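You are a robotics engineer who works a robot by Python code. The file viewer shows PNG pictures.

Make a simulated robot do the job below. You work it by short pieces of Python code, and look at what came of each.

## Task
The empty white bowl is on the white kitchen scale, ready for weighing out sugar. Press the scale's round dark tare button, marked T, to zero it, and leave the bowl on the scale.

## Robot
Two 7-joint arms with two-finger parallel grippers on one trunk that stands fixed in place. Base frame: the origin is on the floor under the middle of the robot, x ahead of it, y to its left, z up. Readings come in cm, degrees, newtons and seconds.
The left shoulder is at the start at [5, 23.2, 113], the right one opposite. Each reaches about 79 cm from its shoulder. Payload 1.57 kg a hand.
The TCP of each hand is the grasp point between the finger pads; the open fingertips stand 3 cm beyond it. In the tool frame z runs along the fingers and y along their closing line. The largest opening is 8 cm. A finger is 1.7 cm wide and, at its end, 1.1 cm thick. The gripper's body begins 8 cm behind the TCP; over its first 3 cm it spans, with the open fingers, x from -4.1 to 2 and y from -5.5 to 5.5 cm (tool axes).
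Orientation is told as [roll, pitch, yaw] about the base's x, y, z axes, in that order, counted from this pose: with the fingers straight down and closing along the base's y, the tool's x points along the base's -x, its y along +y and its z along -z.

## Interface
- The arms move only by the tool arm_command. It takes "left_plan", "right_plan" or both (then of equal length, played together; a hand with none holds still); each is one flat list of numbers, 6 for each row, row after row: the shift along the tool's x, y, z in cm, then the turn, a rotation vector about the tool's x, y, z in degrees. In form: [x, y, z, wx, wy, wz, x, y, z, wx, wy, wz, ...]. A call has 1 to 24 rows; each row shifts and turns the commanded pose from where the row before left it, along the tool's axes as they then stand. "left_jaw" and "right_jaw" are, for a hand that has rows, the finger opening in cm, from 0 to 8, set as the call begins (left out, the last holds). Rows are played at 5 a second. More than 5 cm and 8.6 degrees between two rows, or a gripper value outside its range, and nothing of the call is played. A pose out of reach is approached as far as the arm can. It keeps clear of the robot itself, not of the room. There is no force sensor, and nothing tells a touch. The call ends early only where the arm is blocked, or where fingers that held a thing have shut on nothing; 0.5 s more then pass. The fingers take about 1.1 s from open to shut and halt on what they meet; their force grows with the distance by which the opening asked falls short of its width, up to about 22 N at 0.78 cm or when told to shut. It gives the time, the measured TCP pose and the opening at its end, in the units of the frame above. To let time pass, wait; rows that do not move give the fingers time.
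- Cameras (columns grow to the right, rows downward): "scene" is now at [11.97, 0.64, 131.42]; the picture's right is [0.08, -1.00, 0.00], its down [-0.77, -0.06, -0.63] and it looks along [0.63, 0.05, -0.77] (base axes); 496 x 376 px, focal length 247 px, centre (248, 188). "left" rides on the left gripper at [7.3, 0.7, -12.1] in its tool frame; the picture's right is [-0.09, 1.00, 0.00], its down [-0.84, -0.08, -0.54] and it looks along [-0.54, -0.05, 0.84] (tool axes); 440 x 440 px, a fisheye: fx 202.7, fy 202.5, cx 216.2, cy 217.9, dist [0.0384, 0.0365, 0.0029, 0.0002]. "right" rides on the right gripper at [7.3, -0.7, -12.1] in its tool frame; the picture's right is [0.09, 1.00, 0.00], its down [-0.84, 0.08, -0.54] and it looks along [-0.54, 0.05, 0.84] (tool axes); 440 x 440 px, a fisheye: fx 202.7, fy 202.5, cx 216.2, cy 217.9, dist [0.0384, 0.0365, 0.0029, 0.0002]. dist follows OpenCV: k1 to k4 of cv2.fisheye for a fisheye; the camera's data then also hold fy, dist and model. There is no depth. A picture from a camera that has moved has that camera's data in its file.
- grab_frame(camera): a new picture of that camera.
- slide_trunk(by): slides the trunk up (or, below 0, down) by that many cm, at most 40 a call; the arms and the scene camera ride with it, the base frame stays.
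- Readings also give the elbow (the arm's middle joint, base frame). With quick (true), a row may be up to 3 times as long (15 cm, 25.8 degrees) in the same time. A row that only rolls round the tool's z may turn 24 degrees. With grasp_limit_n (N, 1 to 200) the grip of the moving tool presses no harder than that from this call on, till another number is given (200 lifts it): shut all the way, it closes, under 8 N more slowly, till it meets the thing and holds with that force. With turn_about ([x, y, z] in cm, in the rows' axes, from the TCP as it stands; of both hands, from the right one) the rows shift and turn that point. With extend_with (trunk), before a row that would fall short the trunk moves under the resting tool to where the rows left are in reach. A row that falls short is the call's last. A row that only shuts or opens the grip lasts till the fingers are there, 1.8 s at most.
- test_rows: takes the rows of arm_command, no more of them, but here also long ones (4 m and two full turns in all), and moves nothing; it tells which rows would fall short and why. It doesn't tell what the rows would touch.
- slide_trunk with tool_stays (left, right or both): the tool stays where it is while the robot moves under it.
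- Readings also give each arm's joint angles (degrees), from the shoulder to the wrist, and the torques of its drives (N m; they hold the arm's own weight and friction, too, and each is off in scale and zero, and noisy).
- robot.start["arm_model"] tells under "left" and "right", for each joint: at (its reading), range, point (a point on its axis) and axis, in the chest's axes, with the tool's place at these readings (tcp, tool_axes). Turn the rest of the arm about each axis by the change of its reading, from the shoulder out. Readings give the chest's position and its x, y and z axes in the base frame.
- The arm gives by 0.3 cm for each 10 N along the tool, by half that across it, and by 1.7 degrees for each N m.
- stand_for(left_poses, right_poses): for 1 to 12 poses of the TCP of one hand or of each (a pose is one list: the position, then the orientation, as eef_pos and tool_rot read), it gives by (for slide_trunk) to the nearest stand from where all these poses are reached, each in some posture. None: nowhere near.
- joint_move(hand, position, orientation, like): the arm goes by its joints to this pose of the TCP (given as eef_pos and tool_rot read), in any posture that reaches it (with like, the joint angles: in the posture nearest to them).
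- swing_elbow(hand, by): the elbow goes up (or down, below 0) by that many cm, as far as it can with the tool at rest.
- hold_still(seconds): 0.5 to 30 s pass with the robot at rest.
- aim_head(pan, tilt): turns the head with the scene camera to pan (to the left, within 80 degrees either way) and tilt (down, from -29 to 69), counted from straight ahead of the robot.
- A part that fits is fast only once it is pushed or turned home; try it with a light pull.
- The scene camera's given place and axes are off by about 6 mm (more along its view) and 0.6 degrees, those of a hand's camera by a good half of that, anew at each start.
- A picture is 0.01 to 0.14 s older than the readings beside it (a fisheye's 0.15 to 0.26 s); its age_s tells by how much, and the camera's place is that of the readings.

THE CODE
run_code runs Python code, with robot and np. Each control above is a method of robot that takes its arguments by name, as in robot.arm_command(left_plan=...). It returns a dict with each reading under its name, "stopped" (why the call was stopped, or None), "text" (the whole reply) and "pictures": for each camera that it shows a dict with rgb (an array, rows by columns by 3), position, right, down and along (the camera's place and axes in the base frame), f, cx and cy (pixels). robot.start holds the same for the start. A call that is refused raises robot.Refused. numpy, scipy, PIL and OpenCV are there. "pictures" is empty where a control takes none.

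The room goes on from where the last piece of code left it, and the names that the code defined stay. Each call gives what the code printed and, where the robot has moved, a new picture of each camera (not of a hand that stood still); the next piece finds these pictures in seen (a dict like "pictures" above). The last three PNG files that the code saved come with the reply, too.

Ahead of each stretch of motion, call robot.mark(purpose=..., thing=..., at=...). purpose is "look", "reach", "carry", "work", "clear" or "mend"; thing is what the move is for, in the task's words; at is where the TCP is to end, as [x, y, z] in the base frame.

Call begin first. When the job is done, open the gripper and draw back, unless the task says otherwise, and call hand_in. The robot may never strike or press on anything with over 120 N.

Request:
begin()

```text
The code runs in /workdir/runs/start0.
clock: 0.0
left_eef_pos: [44.04, 30.78, 113.89]
left_tool_rot: [0.1, -0.1, 0.2]
left_width: 7.99
left_joint angles: [-32.0, 136.9, 44.6, 85.3, 128.1, -94.6, 27.2]
left_joint torques: [8.66, 4.54, 4.77, -2.81, -0.03, -0.09, -0.03]
left_elbow: [18.08, 42.2, 131.29]
right_eef_pos: [34.61, -3.8, 118.1]
right_tool_rot: [0.1, -0.1, 0.0]
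right_width: 7.99
right_joint angles: [121.5, 16.8, -77.1, 89.8, -58.0, 109.7, -97.7]
right_joint torques: [10.61, 1.0, 3.75, -2.05, 0.05, 0.09, 0.05]
right_elbow: [29.15, -30.09, 128.58]
trunk travel left (down, up): [-29.9, 14.4]
chest position: [-0.05, -0.02, 113.15]
chest axes: [[1.0, 0.0004, 0.0], [-0.0004, 1.0, 0.0], [0.0, 0.0, 1.0]]
head pan, tilt: [4.6, 50.8]
at 0 s; pictures: scene, right, left
```

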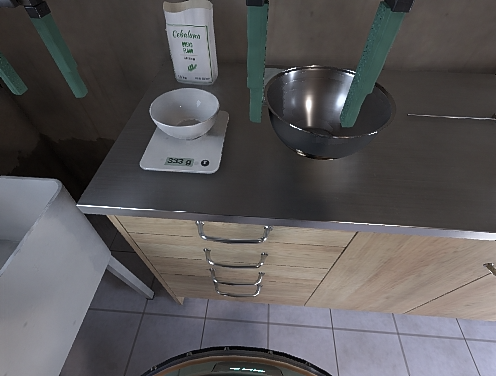

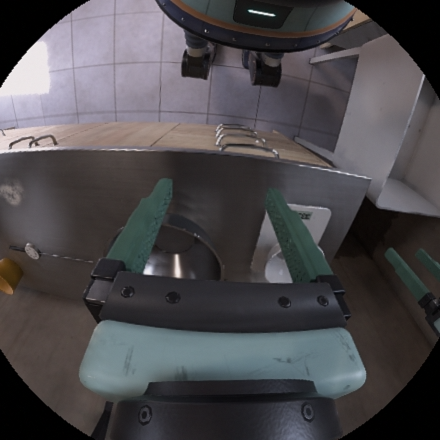

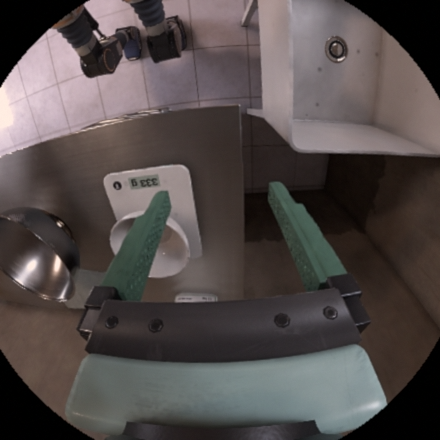

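```python
from PIL import Image
import cv2
S=robot.start
print(S.keys())
for k,p in S['pictures'].items():
    print(k,{a:b for a,b in p.items() if a!='rgb'})
def crop(p,x0,y0,x1,y1,s,name):
    im=Image.fromarray(np.asarray(p['rgb']).astype(np.uint8)).crop((x0,y0,x1,y1)).resize(((x1-x0)*s,(y1-y0)*s),Image.BICUBIC)
    im.save(name)
P=S['pictures']
crop(P['scene'],130,80,240,190,8,'a.png')
crop(P['left'],95,155,215,285,8,'b.png')
crop(P['right'],240,190,340,290,8,'c.png')
print(S['arm_model'])
```

```text
dict_keys(['stopped', 'text', 'clock', 'left_eef_pos', 'left_tool_rot', 'left_width', 'left_joint angles', 'left_joint torques', 'left_elbow', 'right_eef_pos', 'right_tool_rot', 'right_width', 'right_joint angles', 'right_joint torques', 'right_elbow', 'trunk travel left (down, up)', 'chest position', 'chest axes', 'head pan, tilt', 'pictures', 'arm_model'])
scene {'position': array([ 11.97,   0.64, 131.42]), 'right': array([ 0.0799, -0.9968,  0.    ]), 'down': array([-0.7721, -0.0619, -0.6325]), 'along': array([ 0.6305,  0.0505, -0.7745]), 'f': 246.9, 'cx': 248.0, 'cy': 188.0, 'age_s': 0.12}
right {'position': array([ 27.14,  -4.49, 130.19]), 'right': array([-0.0905,  0.9959,  0.0018]), 'down': array([0.8362, 0.075 , 0.5433]), 'along': array([ 0.5408,  0.0507, -0.8396]), 'f': 202.7, 'cx': 216.2, 'cy': 217.9, 'fy': 202.5, 'dist': array([0.0384, 0.0365, 0.0029, 0.0002]), 'model': 'fisheye', 'age_s': 0.19}
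left {'position': array([ 36.78,  31.39, 125.83]), 'right': array([ 9.080e-02,  9.958e-01, -1.000e-04]), 'down': array([ 0.8363, -0.0761,  0.543 ]), 'along': array([ 0.5407, -0.0494, -0.8397]), 'f': 202.7, 'cx': 216.2, 'cy': 217.9, 'fy': 202.5, 'dist': array([0.0384, 0.0365, 0.0029, 0.0002]), 'model': 'fisheye', 'age_s': 0.185}
{'left': {'at': [-31.99, 136.95, 44.58, 85.26, 128.08, -94.56, 27.24], 'range': [[-66.0, 170.0], [-23.0, 147.0], [-147.0, 147.0], [2.0, 144.0], [-164.0, 164.0], [-115.0, 115.0], [-172.0, 172.0]], 'point': [[5.0, 16.77, 0.0], [5.0, 23.21, 0.0], [8.42, 29.24, 5.48], [18.12, 42.29, 18.31], [26.84, 39.59, 20.27], [44.03, 30.77, 21.82], [44.03, 30.77, 16.32]], 'axis': [[0.0, -1.0, 0.0], [0.8481, 0.0, -0.5298], [-0.3872, -0.6827, -0.6197], [0.3377, 0.5204, -0.7843], [-0.887, 0.4548, -0.0801], [-0.4562, -0.8899, -0.0005], [-0.0009, -0.0001, 1.0]], 'slides': [False, False, False, False, False, False, False], 'tcp': [44.05, 30.78, 0.82], 'tool_axes': [[-1.0, -0.0018, -0.0009], [-0.0018, 1.0, 0.0001], [0.0009, 0.0001, -1.0]]}, 'right': {'at': [121.52, 16.81, -77.13, 89.77, -58.0, 109.71, -97.73], 'range': [[-66.0, 170.0], [-23.0, 147.0], [-147.0, 147.0], [2.0, 144.0], [-164.0, 164.0], [-115.0, 115.0], [-172.0, 172.0]], 'point': [[5.0, -16.77, 0.0], [5.0, -23.21, 0.0], [12.21, -25.76, 4.42], [29.28, -29.86, 15.41], [32.07, -21.94, 19.5], [34.54, -3.88, 26.08], [34.54, -3.87, 20.58]], 'axis': [[0.0, -1.0, 0.0], [0.5227, 0.0, -0.8525], [0.8161, -0.2891, 0.5004], [-0.5645, -0.2132, 0.7974], [0.1272, 0.9321, 0.3393], [-0.9908, 0.1355, -0.0007], [0.001, 0.0019, -1.0]], 'slides': [False, False, False, False, False, False, False], 'tcp': [34.56, -3.84, 5.08], 'tool_axes': [[-1.0, 0.0009, -0.001], [0.0009, 1.0, 0.0019], [0.001, 0.0019, -1.0]]}}
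at 0 s; pictures: a.png, b.png, c.png
```

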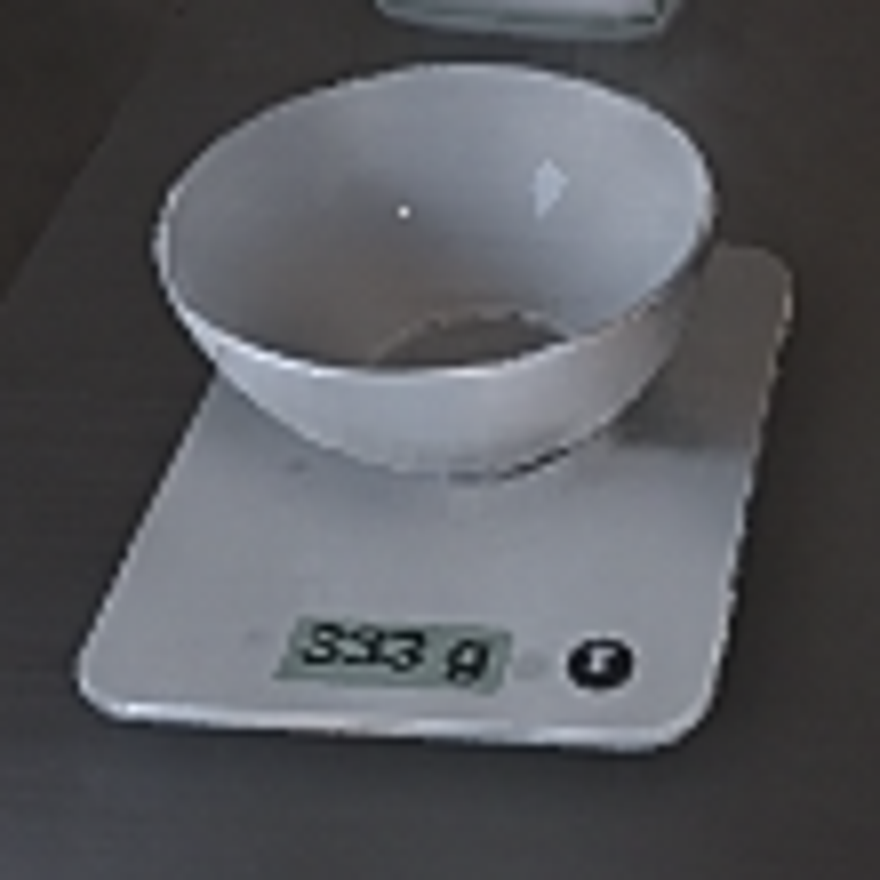

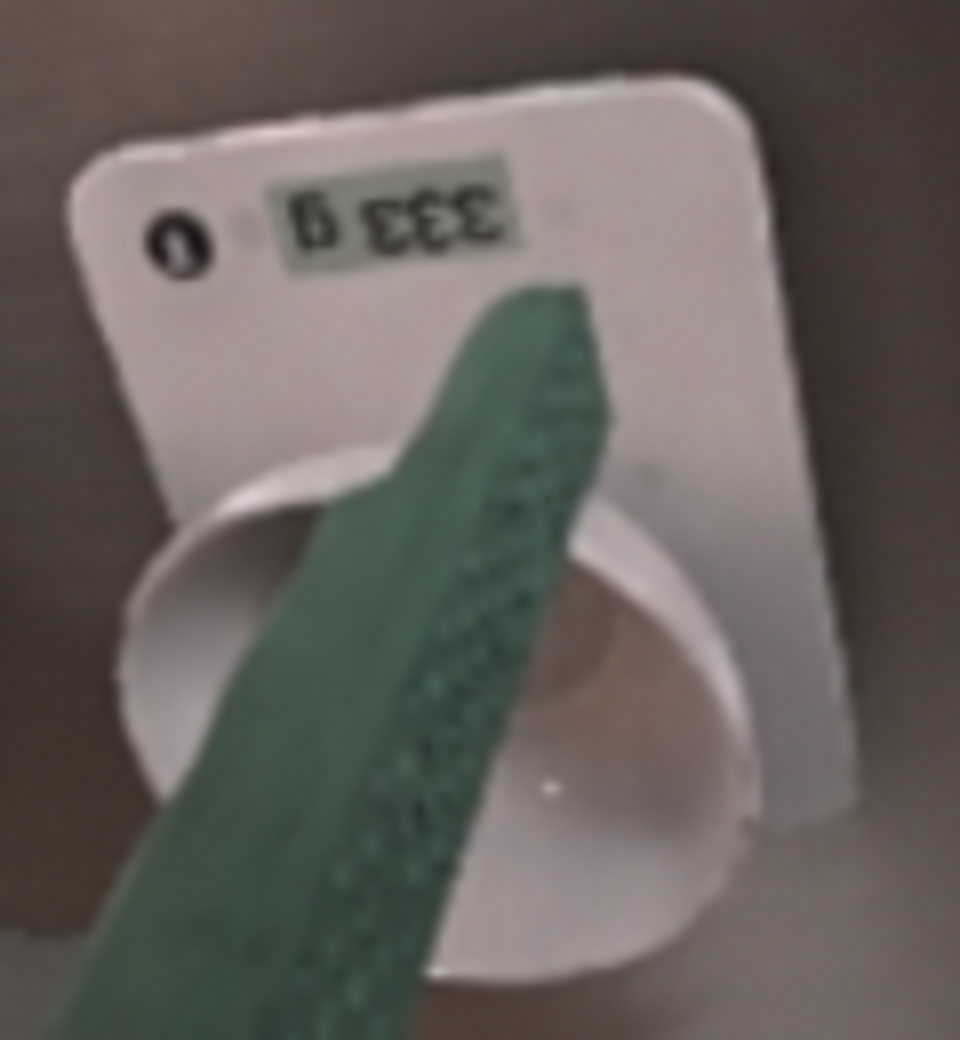

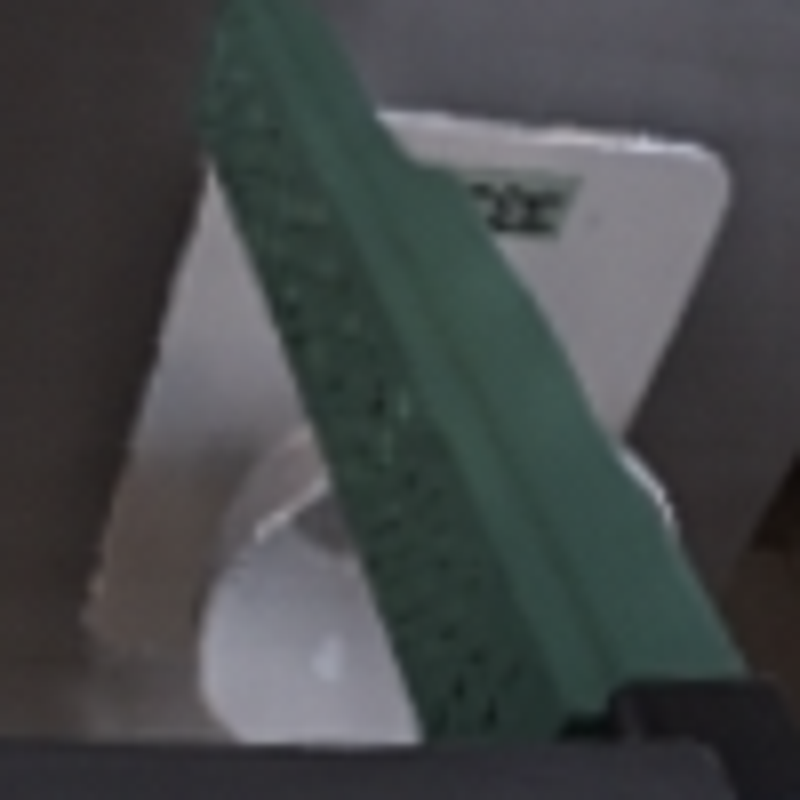

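```python
def ray(p,u,v):
    if p.get('model')=='fisheye':
        K=np.array([[p['f'],0,p['cx']],[0,p['fy'],p['cy']],[0,0,1]])
        xy=cv2.fisheye.undistortPoints(np.array([[[u,v]]],float),K,np.array(p['dist']))[0,0]
    else:
        xy=np.array([(u-p['cx'])/p['f'],(v-p['cy'])/p['f']])
    d=xy[0]*np.array(p['right'])+xy[1]*np.array(p['down'])+np.array(p['along'])
    return np.array(p['position'],float),d/np.linalg.norm(d)
def proj(p,X):
    d=np.array(X,float)-p['position']
    c=np.array([d@p['right'],d@p['down'],d@p['along']])
    if p.get('model')=='fisheye':
        r=np.hypot(c[0],c[1]); th=np.arctan2(r,c[2]); k=p['dist']
        td=th*(1+k[0]*th**2+k[1]*th**4+k[2]*th**6+k[3]*th**8)
        return np.array([p['cx']+p['f']*td*c[0]/r,p['cy']+p['fy']*td*c[1]/r])
    return np.array([p['cx']+p['f']*c[0]/c[2],p['cy']+p['f']*c[1]/c[2]])
def tri(rs):
    A=np.zeros((3,3));b=np.zeros(3)
    for o,d in rs:
        M=np.eye(3)-np.outer(d,d);A+=M;b+=M@o
    X=np.linalg.solve(A,b)
    return X,[round(float(np.linalg.norm(np.cross(X-o,d))),2) for o,d in rs]
def onz(r,z):
    o,d=r;return o+d*(z-o[2])/d[2]
np.set_printoptions(precision=2,suppress=True)
for off in (0,0.5):
    sc=lambda u,v:ray(P['scene'],130+u/8-off,80+v/8-off)
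    le=lambda u,v:ray(P['left'],95+u/8-off,155+v/8-off)
    ri=lambda u,v:ray(P['right'],240+u/8-off,190+v/8-off)
    print('btn',tri([sc(601,664),le(179,245)]))
    print('disp near left',tri([sc(277,680),le(505,152),ri(583,177)]))
    print('disp far left',tri([sc(298,617),le(524,248),ri(560,238)]))
    print('disp near right',tri([sc(500,694),le(266,183)]))
    print('disp far right',tri([sc(513,630),le(288,277)]))
```

```text
btn (array([48.39, 12.58, 94.37]), [0.15, 0.15])
disp near left (array([47.61, 20.48, 93.38]), [0.92, 0.21, 0.84])
disp far left (array([49.77, 20.47, 93.54]), [0.97, 0.25, 0.92])
disp near right (array([47.3 , 15.07, 94.17]), [0.17, 0.17])
disp far right (array([49.41, 15.12, 94.49]), [0.2, 0.2])
btn (array([48.22, 12.64, 94.64]), [0.11, 0.11])
disp near left (array([47.5 , 20.41, 93.48]), [1.06, 0.17, 0.99])
disp far left (array([49.66, 20.4 , 93.64]), [1.11, 0.21, 1.07])
disp near right (array([47.14, 15.11, 94.44]), [0.13, 0.13])
disp far right (array([49.24, 15.17, 94.76]), [0.16, 0.16])
at 0 s; pictures: none, as the robot has not moved
```

```python
from scipy.optimize import least_squares
from scipy.spatial.transform import Rotation as R, Slerp
rim_s=[(158,240),(200,160),(300,95),(440,63),(560,75),(660,120),(713,195),(690,260),(600,335),(480,368),(380,373),(280,360),(190,310)]
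rim_l=[(120,670),(135,590),(230,510),(310,500),(600,560),(690,640),(750,740),(745,850),(680,930),(560,978),(450,975),(150,780)]
rs=[sc(*q) for q in rim_s]+[le(*q) for q in rim_l]
f=lambda x:[np.linalg.norm(onz(r,x[2])[:2]-x[:2])-x[3] for r in rs]
s=least_squares(f,[58,18,100,7]);print(s.x,np.array(s.fun))
for q in [(80,680),(120,715),(660,745),(715,700),(795,290),(760,250)]: print(q,onz(sc(*q),94.3))
for q in [(568,664),(634,664),(601,638),(601,690)]: print('b',onz(sc(*q),94.5))
for q in [(143,245),(215,245),(176,208),(182,281)]: print('bl',onz(le(*q),94.5))
print('counter corner',tri([ray(P['scene'],77,205),ray(P['left'],243,107),ray(P['right'],371,179)]))
```

```text
[ 57.78  18.03 101.67   7.09] [ 0.14  0.2   0.44  0.53  0.2   0.02  0.28  0.27  0.41  0.19  0.05  0.08
  0.04 -0.26 -0.09 -0.12 -0.36 -0.09 -0.12 -0.05 -0.17 -0.33 -0.38 -0.5
 -0.39]
(80, 680) [46.73 26.33 94.3 ]
(120, 715) [45.58 24.85 94.3 ]
(660, 745) [45.65 10.72 94.3 ]
(715, 700) [47.34  9.57 94.3 ]
(795, 290) [65.52  9.82 94.3 ]
(760, 250) [67.62 11.25 94.3 ]
b [48.15 13.59 94.5 ]
b [48.28 11.85 94.5 ]
b [49.18 12.9  94.5 ]
b [47.27 12.54 94.5 ]
bl [48.25 11.56 94.5 ]
bl [48.49 13.37 94.5 ]
bl [47.49 12.69 94.5 ]
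bl [49.25 12.25 94.5 ]
counter corner (array([38.04, 35.99, 90.48]), [1.19, 0.4, 0.88])
at 0 s; pictures: none, as the robot has not moved
```

```python
R0=np.diag([-1.,1,-1])
def Rt(rpy): return R.from_euler('xyz',rpy,degrees=True).as_matrix()@R0
def rows(p0,r0,pts,rots=None):
    out=[];p=np.array(p0,float);M=Rt(r0)
    for i,q in enumerate(pts):
        N=M if rots is None else rots[i]
        out+=list(M.T@(np.array(q)-p))+list(R.from_matrix(M.T@N).as_rotvec(degrees=True))
        p=np.array(q);M=N
    return [float(x) for x in out]
p0=np.array(S['left_eef_pos']);r0=S['left_tool_rot']
goal=np.array([48.3,12.6,102.6]);ctrl=np.array([47.0,13.5,112.0])
n=10
ts=[(1-np.cos(np.pi*(i+1)/n))/2 for i in range(n)]
pts=[(1-t)**2*p0+2*t*(1-t)*ctrl+t*t*goal for t in ts]
plan=rows(p0,r0,pts)
print(np.array(plan).reshape(-1,6))
t=robot.test_rows(left_plan=plan);print(t['text'])
```

```text
[[-0.14 -0.84  0.1   0.    0.    0.  ]
 [-0.4  -2.32  0.33  0.    0.    0.  ]
 [-0.59 -3.28  0.66  0.    0.    0.  ]
 [-0.68 -3.56  1.1   0.    0.    0.  ]
 [-0.68 -3.21  1.56  0.    0.    0.  ]
 [-0.61 -2.42  1.92  0.    0.    0.  ]
 [-0.48 -1.52  2.04  0.    0.    0.  ]
 [-0.34 -0.75  1.83  0.    0.    0.  ]
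 [-0.2  -0.27  1.27  0.    0.    0.  ]
 [-0.06 -0.05  0.46  0.    0.    0.  ]]
left hand would fall short: row 6, 7, 9 (row 6: joint 1, 2 at its end (1 is at the shoulder); short by 2.2 cm and 0.0 degrees; another posture of the arm reaches the last pose; with extend_with the robot looks for a place from which the rows are in reach)
at 0 s; pictures: scene
```

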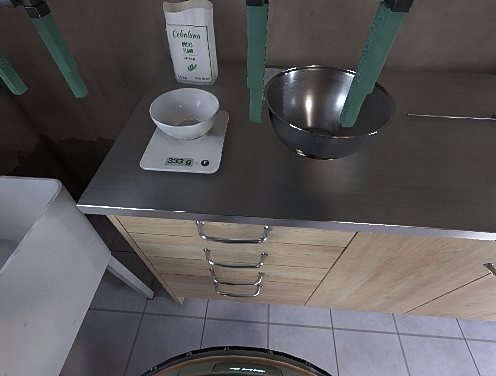

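```python
def path(p0,r0,ctrl,goal,r1,n):
    ts=[(1-np.cos(np.pi*(i+1)/n))/2 for i in range(n)]
    p0=np.array(p0,float);ctrl=np.array(ctrl,float);goal=np.array(goal,float)
    pts=[(1-t)**2*p0+2*t*(1-t)*ctrl+t*t*goal for t in ts]
    sl=Slerp([0,1],R.from_matrix([Rt(r0),Rt(r1)]))
    return rows(p0,r0,pts,[sl(min(t,1)).as_matrix() for t in ts])
B=np.array([48.3,12.6,94.5])
for hand in ('right','left'):
  for r1 in ([0,0,0],[0,0,30],[0,-8,35],[0,-10,0],[0,-20,0]):
    z=Rt(r1)[:,2]
    g=B-8*z
    pl=path(S[hand+'_eef_pos'],S[hand+'_tool_rot'],g-9*z,g,r1,10)+[0,0,3,0,0,0,0,0,3,0,0,0]
    t=robot.test_rows(**{hand+'_plan':pl});print(hand,r1,z,t['text'])
```

```text
right [0, 0, 0] [ 0.  0. -1.] right hand would fall short: row 8 (row 8: joint 2 at its end (1 is at the shoulder); short by 0.3 cm and 0.0 degrees; another posture of the arm reaches the last pose; with extend_with the robot looks for a place from which the rows are in reach)
right [0, 0, 30] [ 0.  0. -1.] right hand would fall short: row 9 (row 9: joint 2 at its end (1 is at the shoulder); short by 0.7 cm and 2.0 degrees; another posture of the arm reaches the last pose; with extend_with the robot looks for a place from which the rows are in reach)
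right [0, -8, 35] [ 0.11  0.08 -0.99] every row is in reach
right [0, -10, 0] [ 0.17  0.   -0.98] every row is in reach
right [0, -20, 0] [ 0.34  0.   -0.94] every row is in reach
left [0, 0, 0] [ 0.  0. -1.] left hand would fall short: row 5, 6, 7 (row 5: joint 1, 2 at its end (1 is at the shoulder); short by 0.5 cm and 0.0 degrees; another posture of the arm reaches the last pose; with extend_with the robot looks for a place from which the rows are in reach)
left [0, 0, 30] [ 0.  0. -1.] left hand would fall short: row 5, 6, 7 (row 5: joint 1, 2 at its end (1 is at the shoulder); short by 0.5 cm and 1.0 degrees; another posture of the arm reaches the last pose; with extend_with the robot looks for a place from which the rows are in reach)
left [0, -8, 35] [ 0.11  0.08 -0.99] left hand would fall short: row 6, 7 (row 6: joint 1, 2 at its end (1 is at the shoulder); short by 3.0 cm and 5.0 degrees; another posture of the arm reaches the last pose; with extend_with the robot looks for a place from which the rows are in reach)
left [0, -10, 0] [ 0.17  0.   -0.98] left hand would fall short: row 8, 11, 12 (row 8: joint 1, 2 at its end (1 is at the shoulder); short by 1.0 cm and 0.0 degrees; another posture of the arm reaches the last pose; with extend_with the robot looks for a place from which the rows are in reach)
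left [0, -20, 0] [ 0.34  0.   -0.94] every row is in reach
at 0 s; pictures: scene
```

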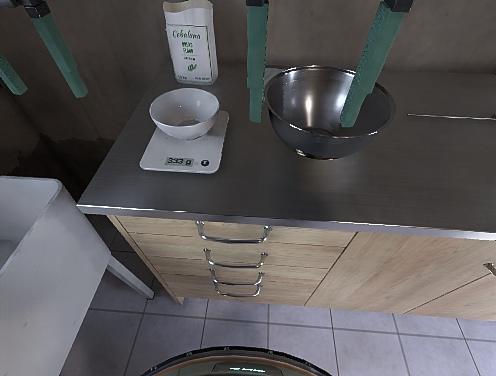

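```python
r1=[0,-12,0]
z=Rt(r1)[:,2]
g=B+np.array([0,0,5.0])-3*z
pl=path(S['right_eef_pos'],S['right_tool_rot'],g+np.array([-1.5,-1.0,7]),g,r1,11)
print(g,np.linalg.norm(np.array(pl).reshape(-1,6)[:,:3],axis=1))
dn=list(Rt(r1).T@np.array([0,0,-3.]))+[0,0,0]
t=robot.test_rows(right_plan=pl+[float(x) for x in dn*2]);print(t['text'])
if 'every row is in reach' in t['text']:
    robot.mark(purpose='reach',thing="the scale's tare button",at=[float(x) for x in g])
    r=robot.arm_command(right_plan=pl,right_jaw=0)
    print(r['text'])
```

```text
[ 47.68  12.6  102.43] [0.85 2.4  3.55 4.14 4.16 3.72 3.02 2.25 1.53 0.89 0.3 ]
every row is in reach
clock: 2.6
left_eef_pos: [44.05, 30.78, 113.89]
left_tool_rot: [0.1, -0.1, 0.2]
left_width: 7.99
left_joint angles: [-32.0, 136.9, 44.6, 85.2, 128.1, -94.6, 27.2]
left_joint torques: [8.48, 4.43, 4.94, -2.84, -0.02, -0.09, 0.0]
left_elbow: [18.02, 42.48, 131.17]
right_eef_pos: [47.58, 12.39, 102.45]
right_tool_rot: [-0.2, -12.0, -0.1]
right_width: 0.01
right_joint angles: [110.2, -15.9, -99.1, 54.4, -77.0, 85.7, -110.7]
right_joint torques: [12.1, 1.78, 3.45, -2.19, -0.03, 0.13, 0.04]
right_elbow: [31.44, -13.41, 122.08]
right joints allow a turn about the tool's z of: [290.0, -60.0]
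trunk travel left (down, up): [-29.9, 14.4]
chest position: [-0.05, -0.03, 113.12]
chest axes: [[1.0, 0.0, 0.0], [0.0, 1.0, 0.0001], [0.0, -0.0001, 1.0]]
head pan, tilt: [4.6, 50.8]
at 3 s; pictures: scene, right
```

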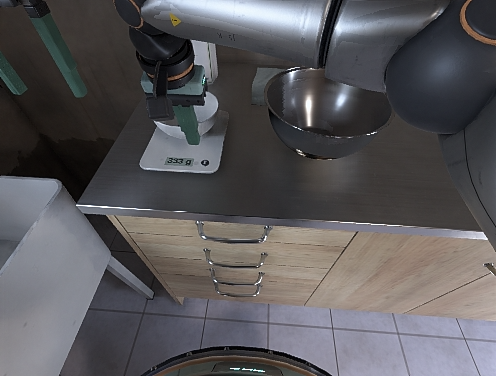

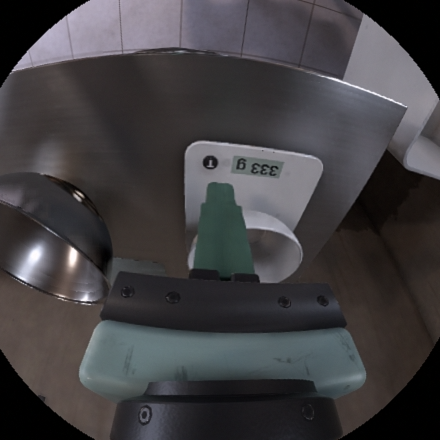

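```python
Q={c:robot.grab_frame(camera=c)['pictures'][c] for c in ('scene','right','left')}
crop(Q['scene'],160,110,230,180,12,'a.png')
crop(Q['right'],180,135,300,225,8,'b.png')
Image.fromarray(Q['left']['rgb']).resize((880,880),Image.BICUBIC).save('c.png')
tip=np.array(r['right_eef_pos'])+3*Rt(r['right_tool_rot'])[:,2]
print(tip)
for c in Q: print(c,Q[c]['position'],proj(Q[c],tip),proj(Q[c],B))
```

```text
[48.2  12.38 99.52]
scene [ 11.98   0.63 131.4 ] [202.71 144.27] [205.14 162.21]
right [ 37.93  11.89 112.66] [214.98 194.35] [218.42 165.14]
left [ 36.78  31.39 125.84] [103.46 197.16] [117.39 184.62]
at 3 s; pictures: a.png, b.png, c.png
```

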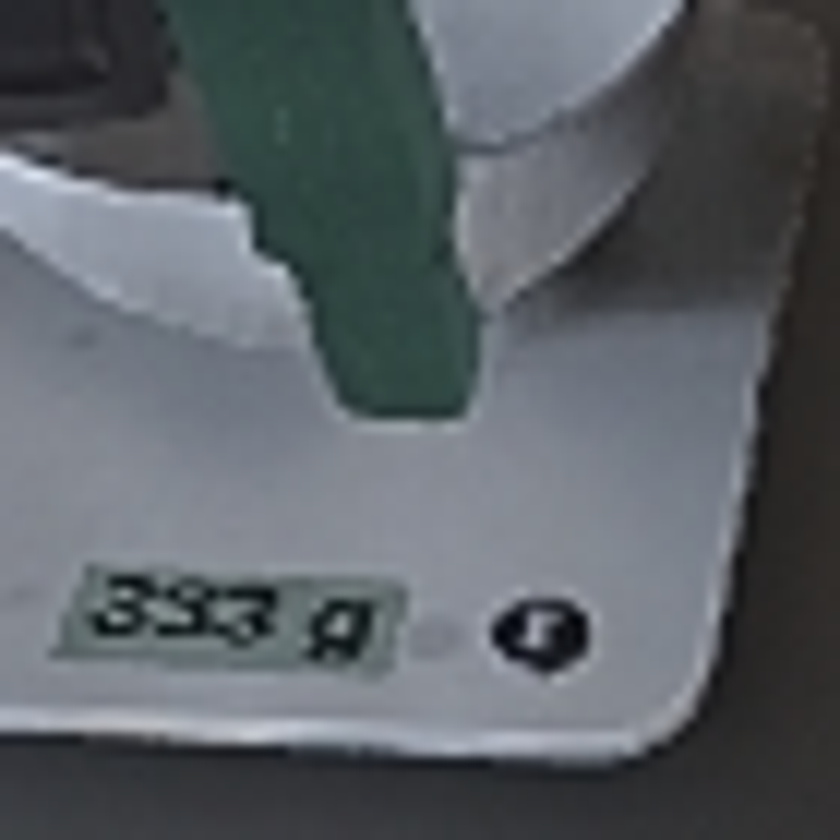

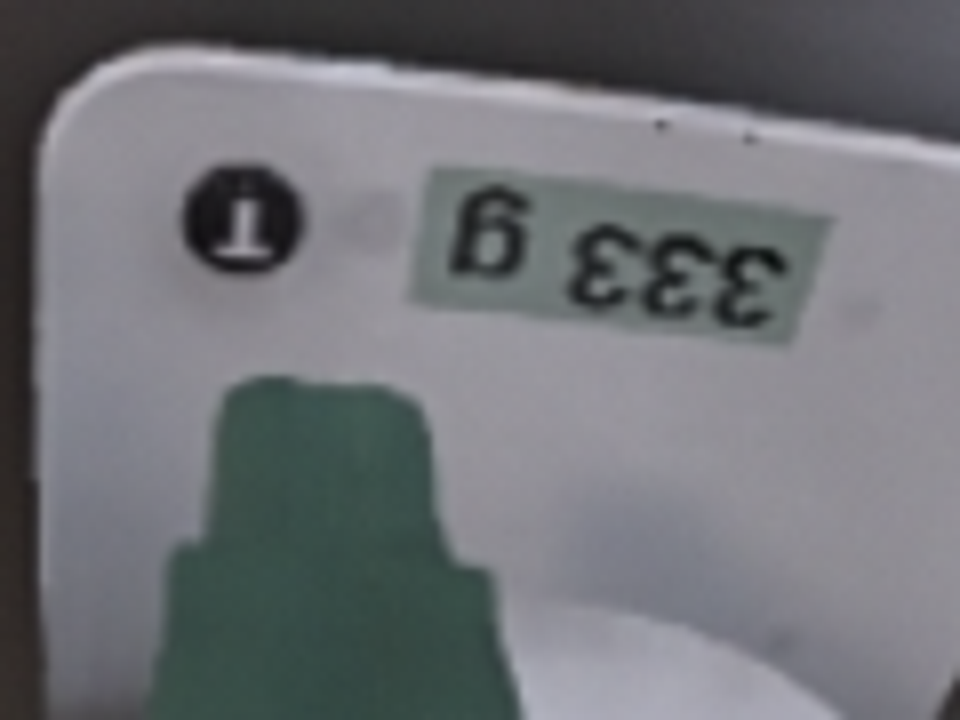

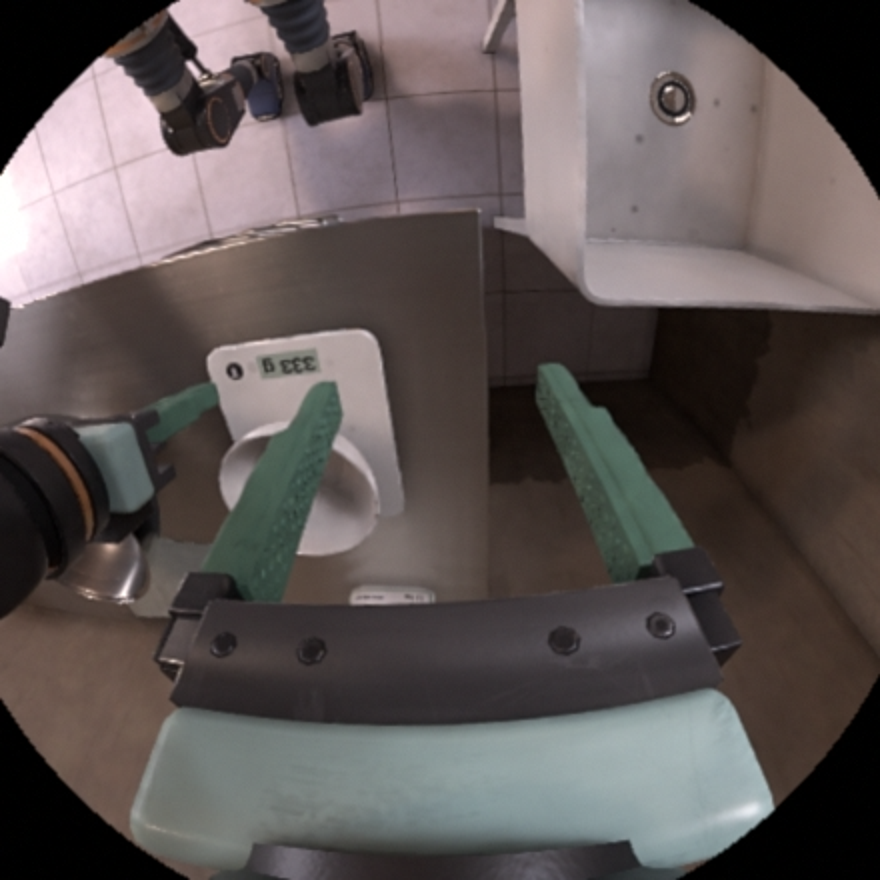

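```python
def tile(items,name,s=10,w=44):
    ims=[]
    for p,u,v in items:
        a=Image.fromarray(p['rgb']).crop((u-w//2,v-w//2,u+w//2,v+w//2)).resize((w*s,w*s),Image.BICUBIC)
        a=(255*(np.array(a)/255.)**0.65).astype(np.uint8)
        a[w*s//2,::6]=(255,0,0);a[::6,w*s//2]=(255,0,0)
        ims.append(a)
    while len(ims)%3: ims.append(np.zeros_like(ims[0]))
    Image.fromarray(np.vstack([np.hstack(ims[i:i+3]) for i in range(0,len(ims),3)])).save(name)
tile([(P['scene'],256,118),(P['scene'],348,122),(P['scene'],80,93),(P['scene'],22,90),(Q['left'],105,195),(P['right'],395,255)],'a.png')
tile([(P['right'],165,185),(P['right'],274,195),(P['left'],162,197),(P['left'],276,188),(Q['right'],220,187),(Q['scene'],194,142)],'b.png')
tile([(P['scene'],77,205),(P['left'],241,107),(P['right'],371,179),(Q['right'],407,107),(P['right'],305,215),(Q['right'],210,162)],'c.png')
```

```text
at 3 s; pictures: a.png, b.png, c.png
```

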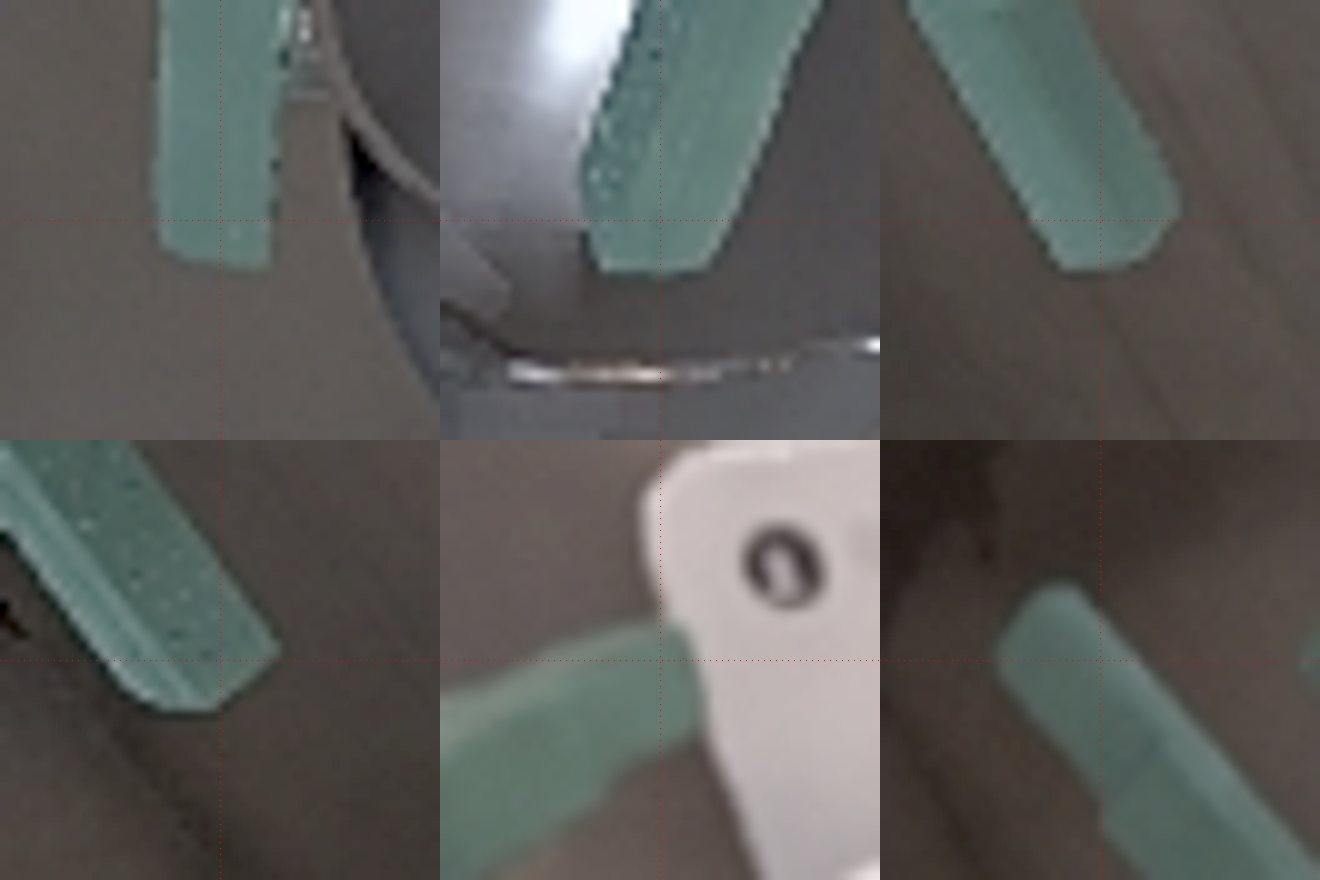

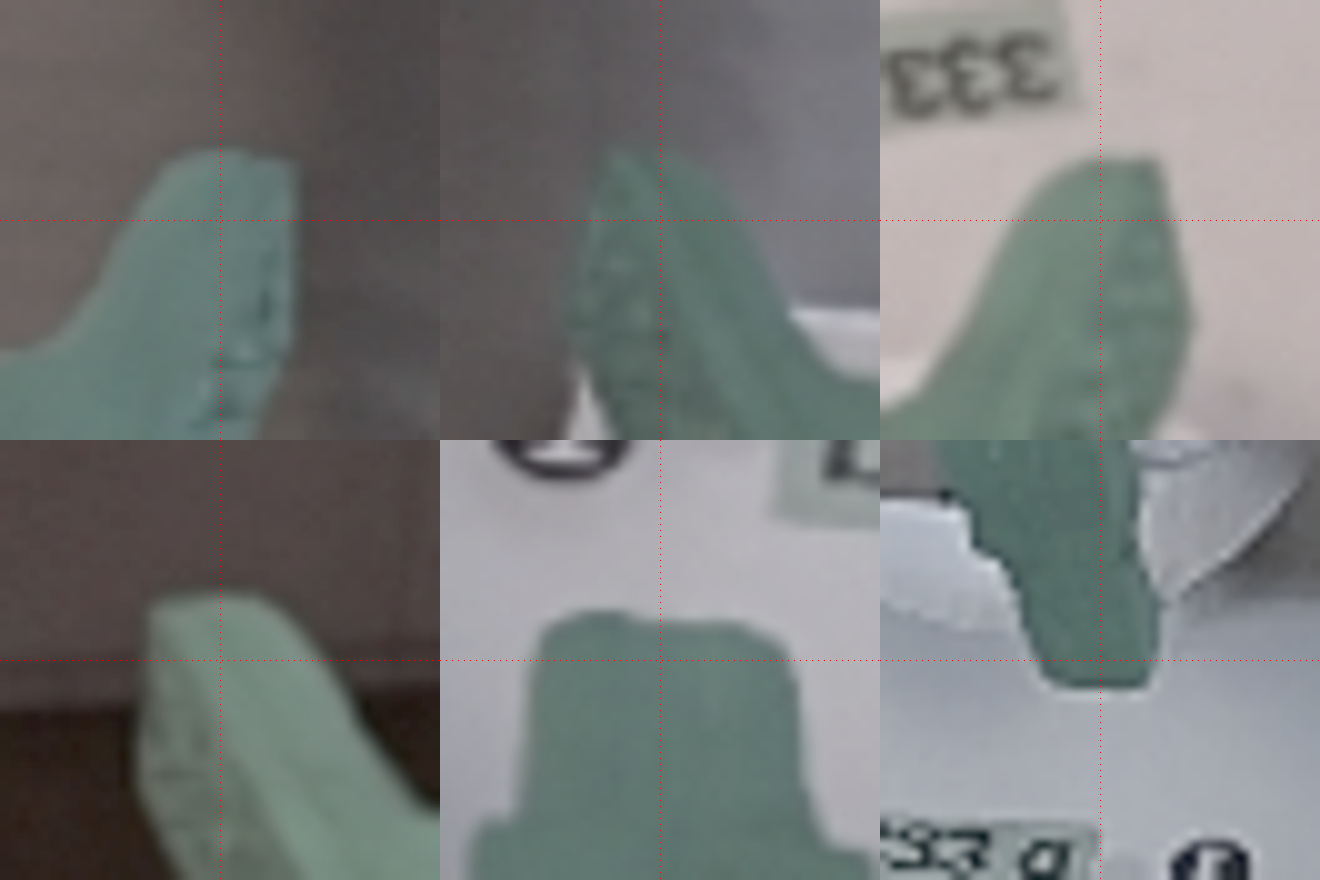

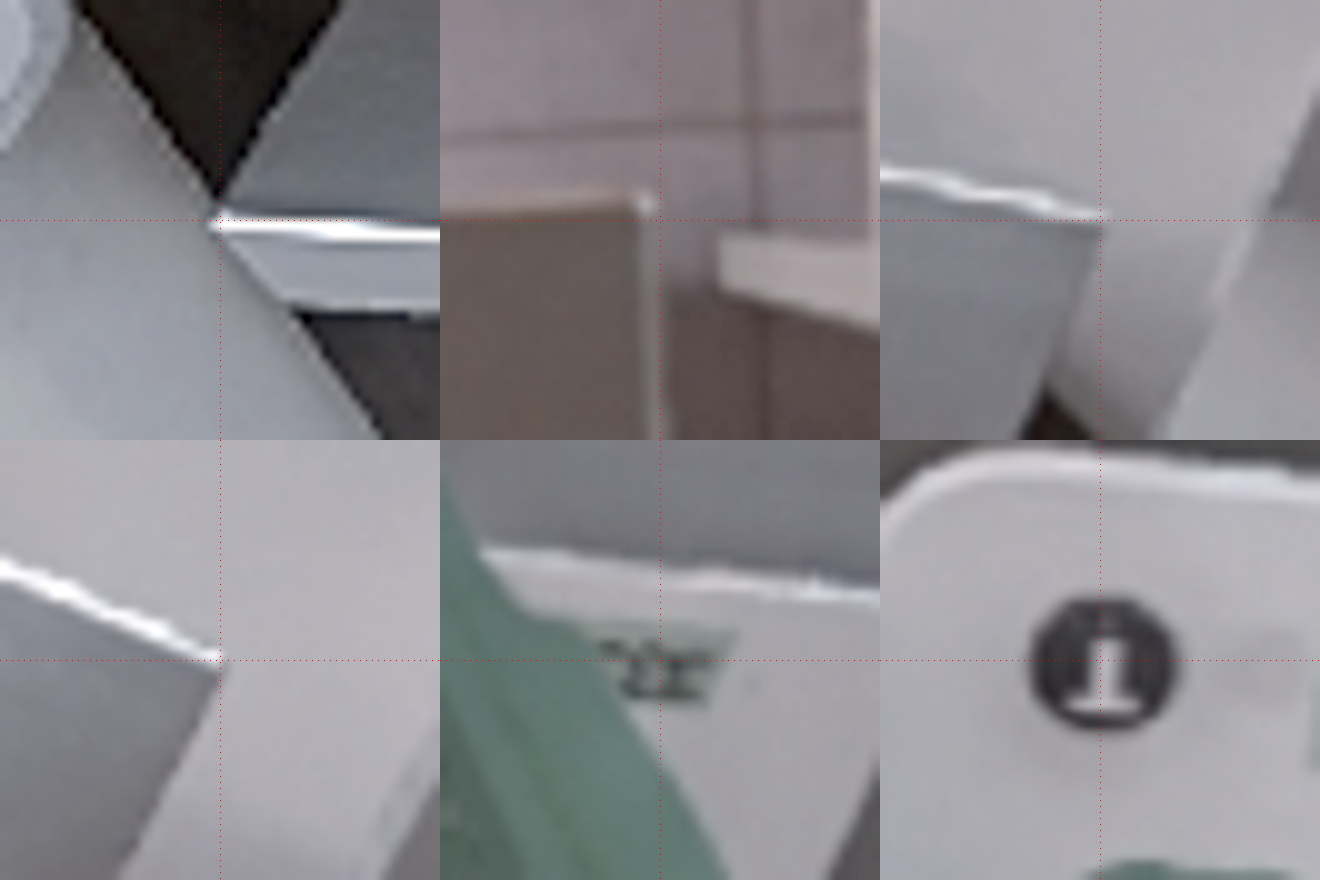

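```python
views={'s0':(P['scene'],0),'s1':(Q['scene'],0),'l0':(P['left'],1),'l1':(Q['left'],1),'r0':(P['right'],2),'r1':(Q['right'],2)}
def TP(rd,h,v): return np.array(rd[h+'_eef_pos'])+Rt(rd[h+'_tool_rot'])@np.array(v,float)
known=[('s0',S,'right',1,4,(260.8,123)),('s0',S,'right',1,-4,(342.2,127.2)),('s0',S,'left',1,-4,(76.3,98)),('s0',S,'left',1,4,(21,95)),('s0',S,'left',-1,4,(28.2,89.2)),
('r0',S,'right',1,-4,(172.7,179.2)),('r0',S,'right',-1,-4,(172.3,197)),('r0',S,'right',1,4,(268.7,188.2)),('r0',S,'right',-1,4,(264.5,205)),
('l0',S,'left',1,-4,(168,190.8)),('l0',S,'left',-1,-4,(171.6,207.2)),('l0',S,'left',1,4,(268.8,182.2)),('l0',S,'left',-1,4,(267.8,200)),
('r1',r,'right',1,0,(220.5,182.8)),('s1',r,'right',1,0,(193.8,144.9)),('l1',r,'right',1,.9,(107.5,191.5)),('l1',r,'right',-1,.9,(109.5,201.2)),
('r0',S,'left',1,-4.9,(390.5,247.2)),('r0',S,'left',-1,-4.9,(384.7,254.5))]
s_=lambda u,v:('s0',(130+u/8,80+v/8)); l_=lambda u,v:('l0',(95+u/8,155+v/8)); r_=lambda u,v:('r0',(240+u/8,190+v/8)); q_=lambda u,v:('r1',(180+u/8,135+v/8))
feats=[[s_(601,664),l_(179,245),q_(243,220)],
[s_(277,680),l_(505,152),r_(583,177),q_(836,217)],[s_(298,617),l_(524,248),r_(560,238),q_(789,348)],
[s_(500,694),l_(266,183),q_(431,166)],[s_(513,630),l_(288,277),q_(409,301)],
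[('s0',(76.3,205)),('l0',(240,104.8)),('r0',(371.5,178.8)),('r1',(407.5,106.8))]]
def cam(v,x):
    p,i=views[v];e=x[6*i:6*i+6];M=np.array([p['right'],p['down'],p['along']]).T
    N=M@R.from_rotvec(e[3:],degrees=True).as_matrix()
    c=dict(p);c.update(position=p['position']+M@e[:3],right=N[:,0],down=N[:,1],along=N[:,2]);return c
def res(x):
    C={v:cam(v,x) for v in views};o=[]
    a,L=x[18:20]
    for v,rd,h,sx,y,uv in known: o+=list((proj(C[v],TP(rd,h,[sx*a,y,L]))-uv)/1.0)
    for i,fe in enumerate(feats):
        for v,uv in fe: o+=list((proj(C[v],x[20+3*i:23+3*i])-uv)/0.5)
    o+=list(x[:18]/np.array([.6,.6,.9,.6,.6,.6]+[.35]*12))+[(a-.85)/.1,(L-3)/.1]
    return np.array(o)
x0=np.r_[np.zeros(18),.85,3,np.concatenate([tri([ray(views[v][0],*uv) for v,uv in fe])[0] for fe in feats])]
s=least_squares(res,x0);X=s.x
print(X[:18].reshape(3,6),X[18:20]);print(X[20:].reshape(-1,3));print(s.fun)
print(np.sqrt(np.diag(np.linalg.inv(s.jac.T@s.jac)))[20:23])
C={v:cam(v,X) for v in views}
rs=[ray(C['s0'],*s_(*q)[1]) for q in rim_s]+[ray(C['l0'],*l_(*q)[1]) for q in rim_l]
s2=least_squares(lambda x:[np.linalg.norm(onz(q,x[2])[:2]-x[:2])-x[3] for q in rs],[58,18,100,7]);print('bowl',s2.x,np.abs(s2.fun).max())
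```

```text
[[ 0.3  -0.04  1.23 -0.27  1.1   0.12]
 [-0.06 -0.25  0.28 -0.53 -0.26 -0.1 ]
 [-0.33  0.23 -0.4  -0.22  0.03  0.06]] [0.81 2.95]
[[49.21 11.44 92.96]
 [48.15 19.9  92.79]
 [50.41 19.84 92.87]
 [48.18 13.98 92.69]
 [50.36 13.96 92.89]
 [38.18 34.91 90.69]]
[ 0.79 -0.1  -1.23 -0.06 -0.86 -0.48 -0.21 -0.18 -0.35 -0.34  0.22  0.91
  0.83  0.39 -1.29 -0.13 -0.9  -0.41  0.19 -0.74  0.62  0.19 -0.46 -0.48
 -0.03 -0.18 -0.7  -0.03  0.29  0.5  -0.33 -0.4   0.02 -0.12 -0.49  0.08
  0.5   0.04 -0.09  0.25 -0.08 -0.03 -0.02  0.16 -0.22 -0.04 -0.08  0.5
 -0.32  0.06  0.16 -0.36  0.68  0.27 -0.25  0.13 -0.8   1.11  0.98 -0.45
 -0.17  0.1  -0.09  0.84  0.07 -0.44  0.62  0.2  -0.14 -0.42  0.36  0.37
  0.6  -0.15  0.38  0.45 -0.16 -0.02  0.46 -0.49  0.5  -0.07  1.37 -0.45
  1.83  0.19 -0.17 -0.7   0.81 -1.52 -0.75 -0.28 -0.95  0.66 -1.15 -0.63
  0.08  0.16 -0.36 -0.5 ]
[0.13 0.06 0.23]
bowl [59.59 16.92 99.71  7.4 ] 0.18936440381260233
at 3 s; pictures: none, as the robot has not moved
```

```python
g2=np.array([49.2,11.45,95.65])
pl=path(r['right_eef_pos'],r['right_tool_rot'],[49.2,11.45,100.5],g2,r['right_tool_rot'],8)
t=robot.test_rows(right_plan=pl+[0,0,0.6,0,0,0]);print(t['text'])
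if 'every row is in reach' in t['text']:
    robot.mark(purpose='work',thing="the scale's tare button",at=[float(x) for x in g2])
    r2=robot.arm_command(right_plan=pl)
    print(r2['text'])
    pp=r2['pictures']
    if 'scene' in pp: crop(pp['scene'],160,115,230,185,12,'a.png')
    if 'right' in pp: crop(pp['right'],180,145,320,245,7,'b.png')
```

```text
every row is in reach
clock: 4.4
left_eef_pos: [43.99, 30.77, 113.94]
left_tool_rot: [0.1, -0.1, 0.2]
left_width: 7.99
left_joint angles: [-32.0, 136.9, 44.6, 85.3, 128.1, -94.6, 27.2]
left_joint torques: [8.45, 4.33, 4.72, -2.44, -0.04, 0.0, -0.01]
left_elbow: [18.02, 42.48, 131.17]
right_eef_pos: [49.15, 11.84, 95.92]
right_tool_rot: [-0.1, -12.1, -0.1]
right_width: 0.01
right_joint angles: [103.1, -15.0, -103.7, 55.3, -81.1, 79.3, -110.5]
right_joint torques: [9.37, 1.19, 1.46, -0.95, -0.02, -0.06, 0.12]
right_elbow: [32.11, -13.79, 118.82]
right joints allow a turn about the tool's z of: [290.0, -60.0]
trunk travel left (down, up): [-29.9, 14.4]
chest position: [-0.01, -0.03, 113.04]
chest axes: [[1.0, 0.0, 0.0007], [0.0, 1.0, 0.0002], [-0.0007, -0.0002, 1.0]]
head pan, tilt: [4.6, 50.8]
at 4 s; pictures: scene, right
```

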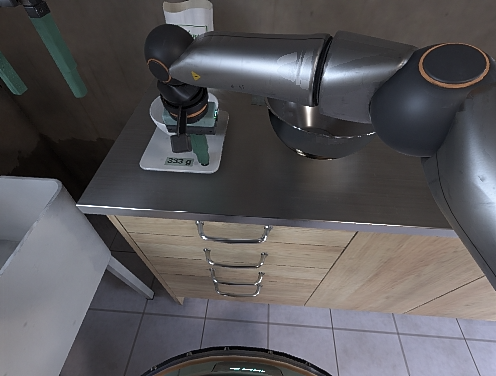

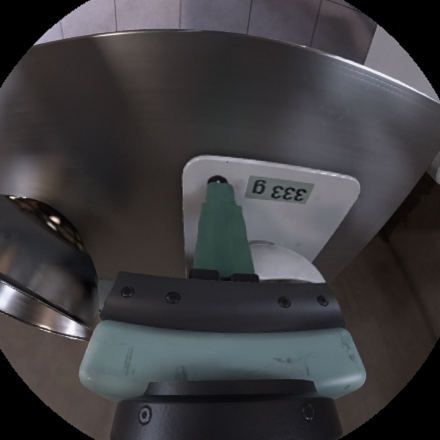

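```python
g=robot.grab_frame(camera='right');print(g['text'])
crop(g['pictures']['right'],180,145,320,245,7,'b.png')
g=robot.grab_frame(camera='left');crop(g['pictures']['left'],90,160,170,220,12,'c.png')
g=robot.grab_frame(camera='scene');crop(g['pictures']['scene'],160,115,230,185,12,'a.png')
def jac(rd):
    m=S['arm_model']['right'];pts=np.array(m['point'],float);ax=np.array(m['axis'],float);tcp=np.array(m['tcp'],float)
    dq=np.array(rd['right_joint angles'])-m['at']
    for i in range(7):
        M=R.from_rotvec(ax[i]*dq[i],degrees=True).as_matrix()
        pts[i+1:]=(pts[i+1:]-pts[i])@M.T+pts[i];ax[i+1:]=ax[i+1:]@M.T;tcp=M@(tcp-pts[i])+pts[i]
    return np.cross(ax,tcp-pts)/100
dt=np.array(r2['right_joint torques'])-r['right_joint torques']
print(jac(r2),dt,np.linalg.lstsq(jac(r2),-dt,rcond=None)[0])
```

```text
taken
[[ 0.17  0.    0.44]
 [ 0.34 -0.39  0.08]
 [-0.12  0.26  0.21]
 [-0.29  0.09 -0.11]
 [-0.19  0.07 -0.04]
 [-0.07 -0.2  -0.01]
 [ 0.   -0.    0.  ]] [-2.73 -0.59 -1.99  1.24  0.01 -0.19  0.08] [-0.17 -0.01  7.01]
at 4 s; pictures: b.png, c.png, a.png
```

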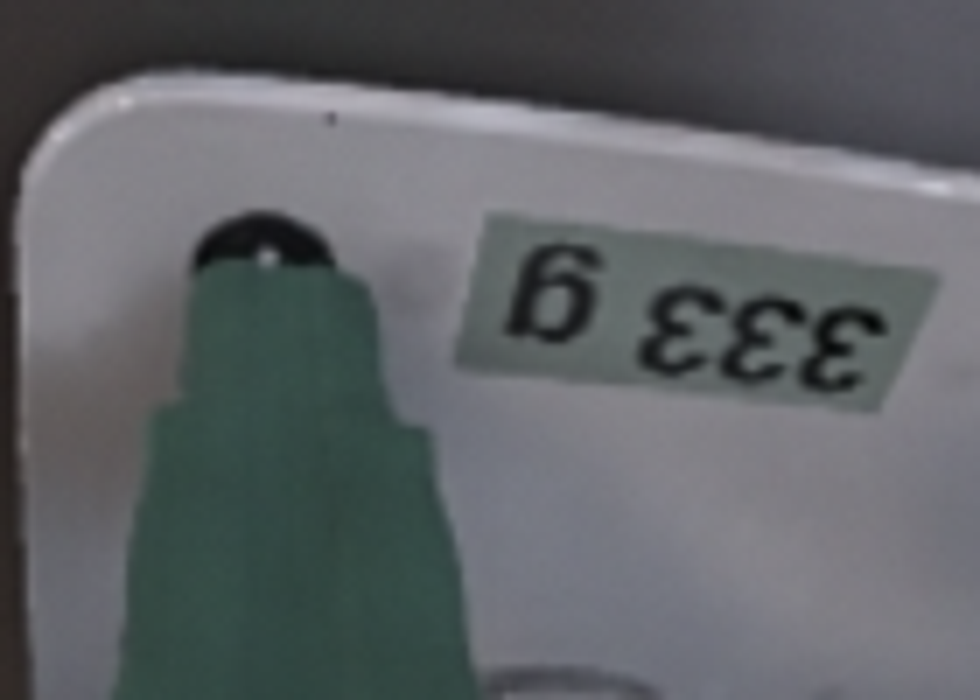

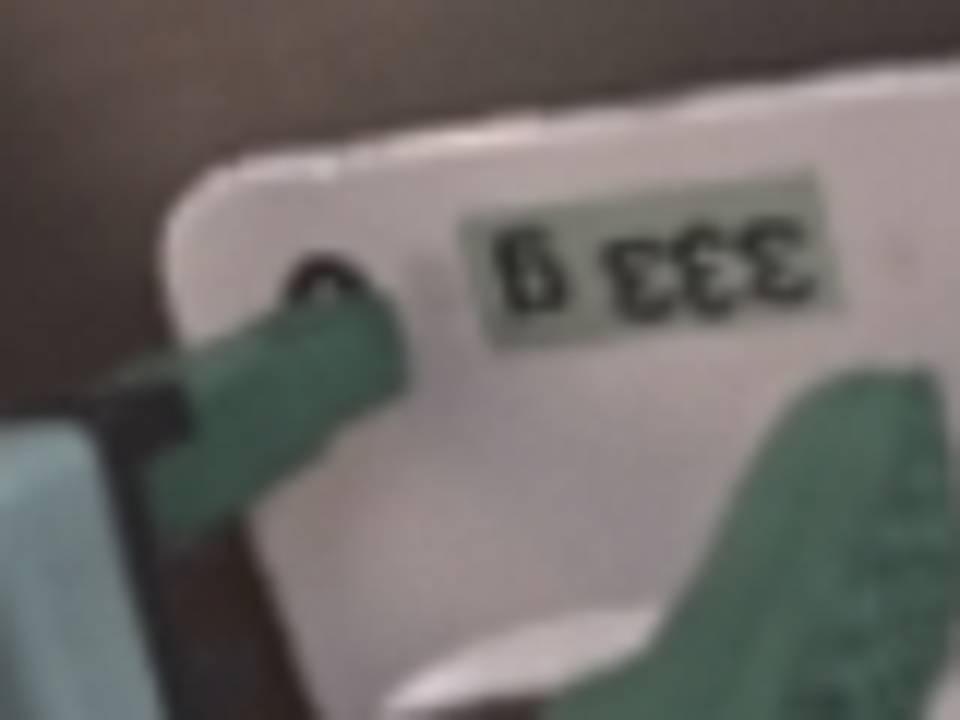

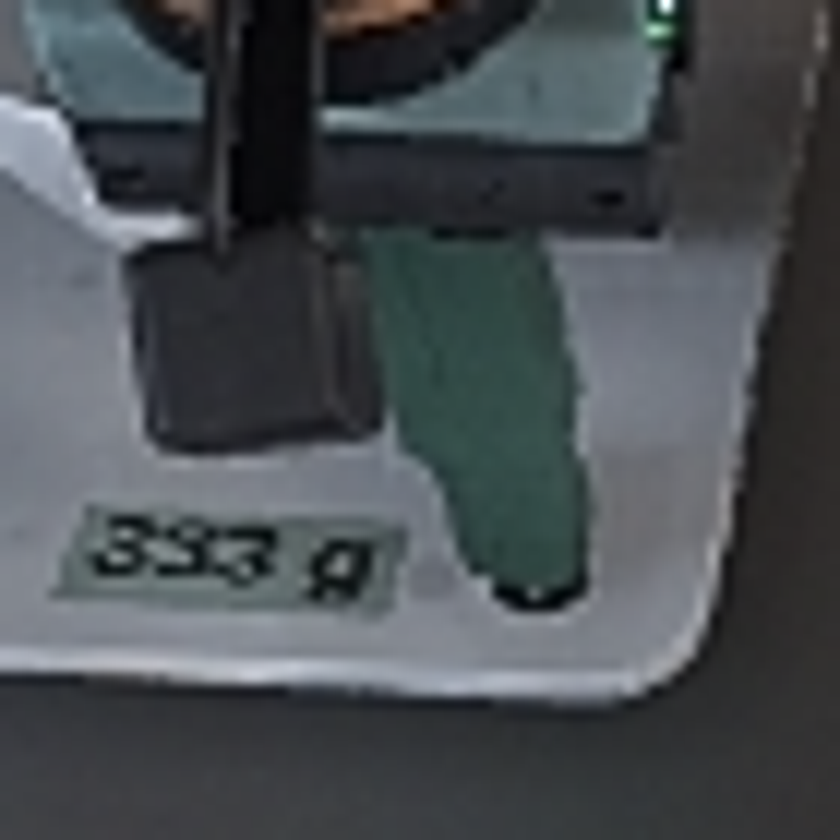

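```python
p=np.array(r2['right_eef_pos'])
g3=p+np.array([-0.6,0,4.5])
pl=path(p,r2['right_tool_rot'],p+[0,0,2.2],g3,r2['right_tool_rot'],4)
robot.mark(purpose='clear',thing="the scale's tare button",at=[float(x) for x in g3])
r3=robot.arm_command(right_plan=pl)
print(r3['text'])
g=robot.grab_frame(camera='right');crop(g['pictures']['right'],180,135,320,235,7,'b.png')
```

```text
clock: 5.8
left_eef_pos: [44.05, 30.78, 113.89]
left_tool_rot: [0.1, -0.1, 0.2]
left_width: 7.99
left_joint angles: [-32.0, 136.9, 44.6, 85.2, 128.1, -94.6, 27.2]
left_joint torques: [8.7, 4.6, 4.79, -2.67, -0.03, -0.1, -0.03]
left_elbow: [18.02, 42.48, 131.17]
right_eef_pos: [48.54, 11.49, 100.1]
right_tool_rot: [-0.2, -11.9, 0.0]
right_width: 0.01
right_joint angles: [107.6, -14.0, -100.5, 56.4, -78.9, 83.5, -110.7]
right_joint torques: [13.32, 2.55, 3.96, -1.99, -0.09, 0.02, 0.13]
right_elbow: [31.76, -14.3, 121.02]
right joints allow a turn about the tool's z of: [290.0, -60.0]
trunk travel left (down, up): [-29.9, 14.4]
chest position: [-0.04, -0.0, 112.95]
chest axes: [[1.0, 0.0, 0.0], [0.0, 1.0, 0.0], [0.0, 0.0, 1.0]]
head pan, tilt: [4.6, 50.8]
at 6 s; pictures: scene, right, b.png
```

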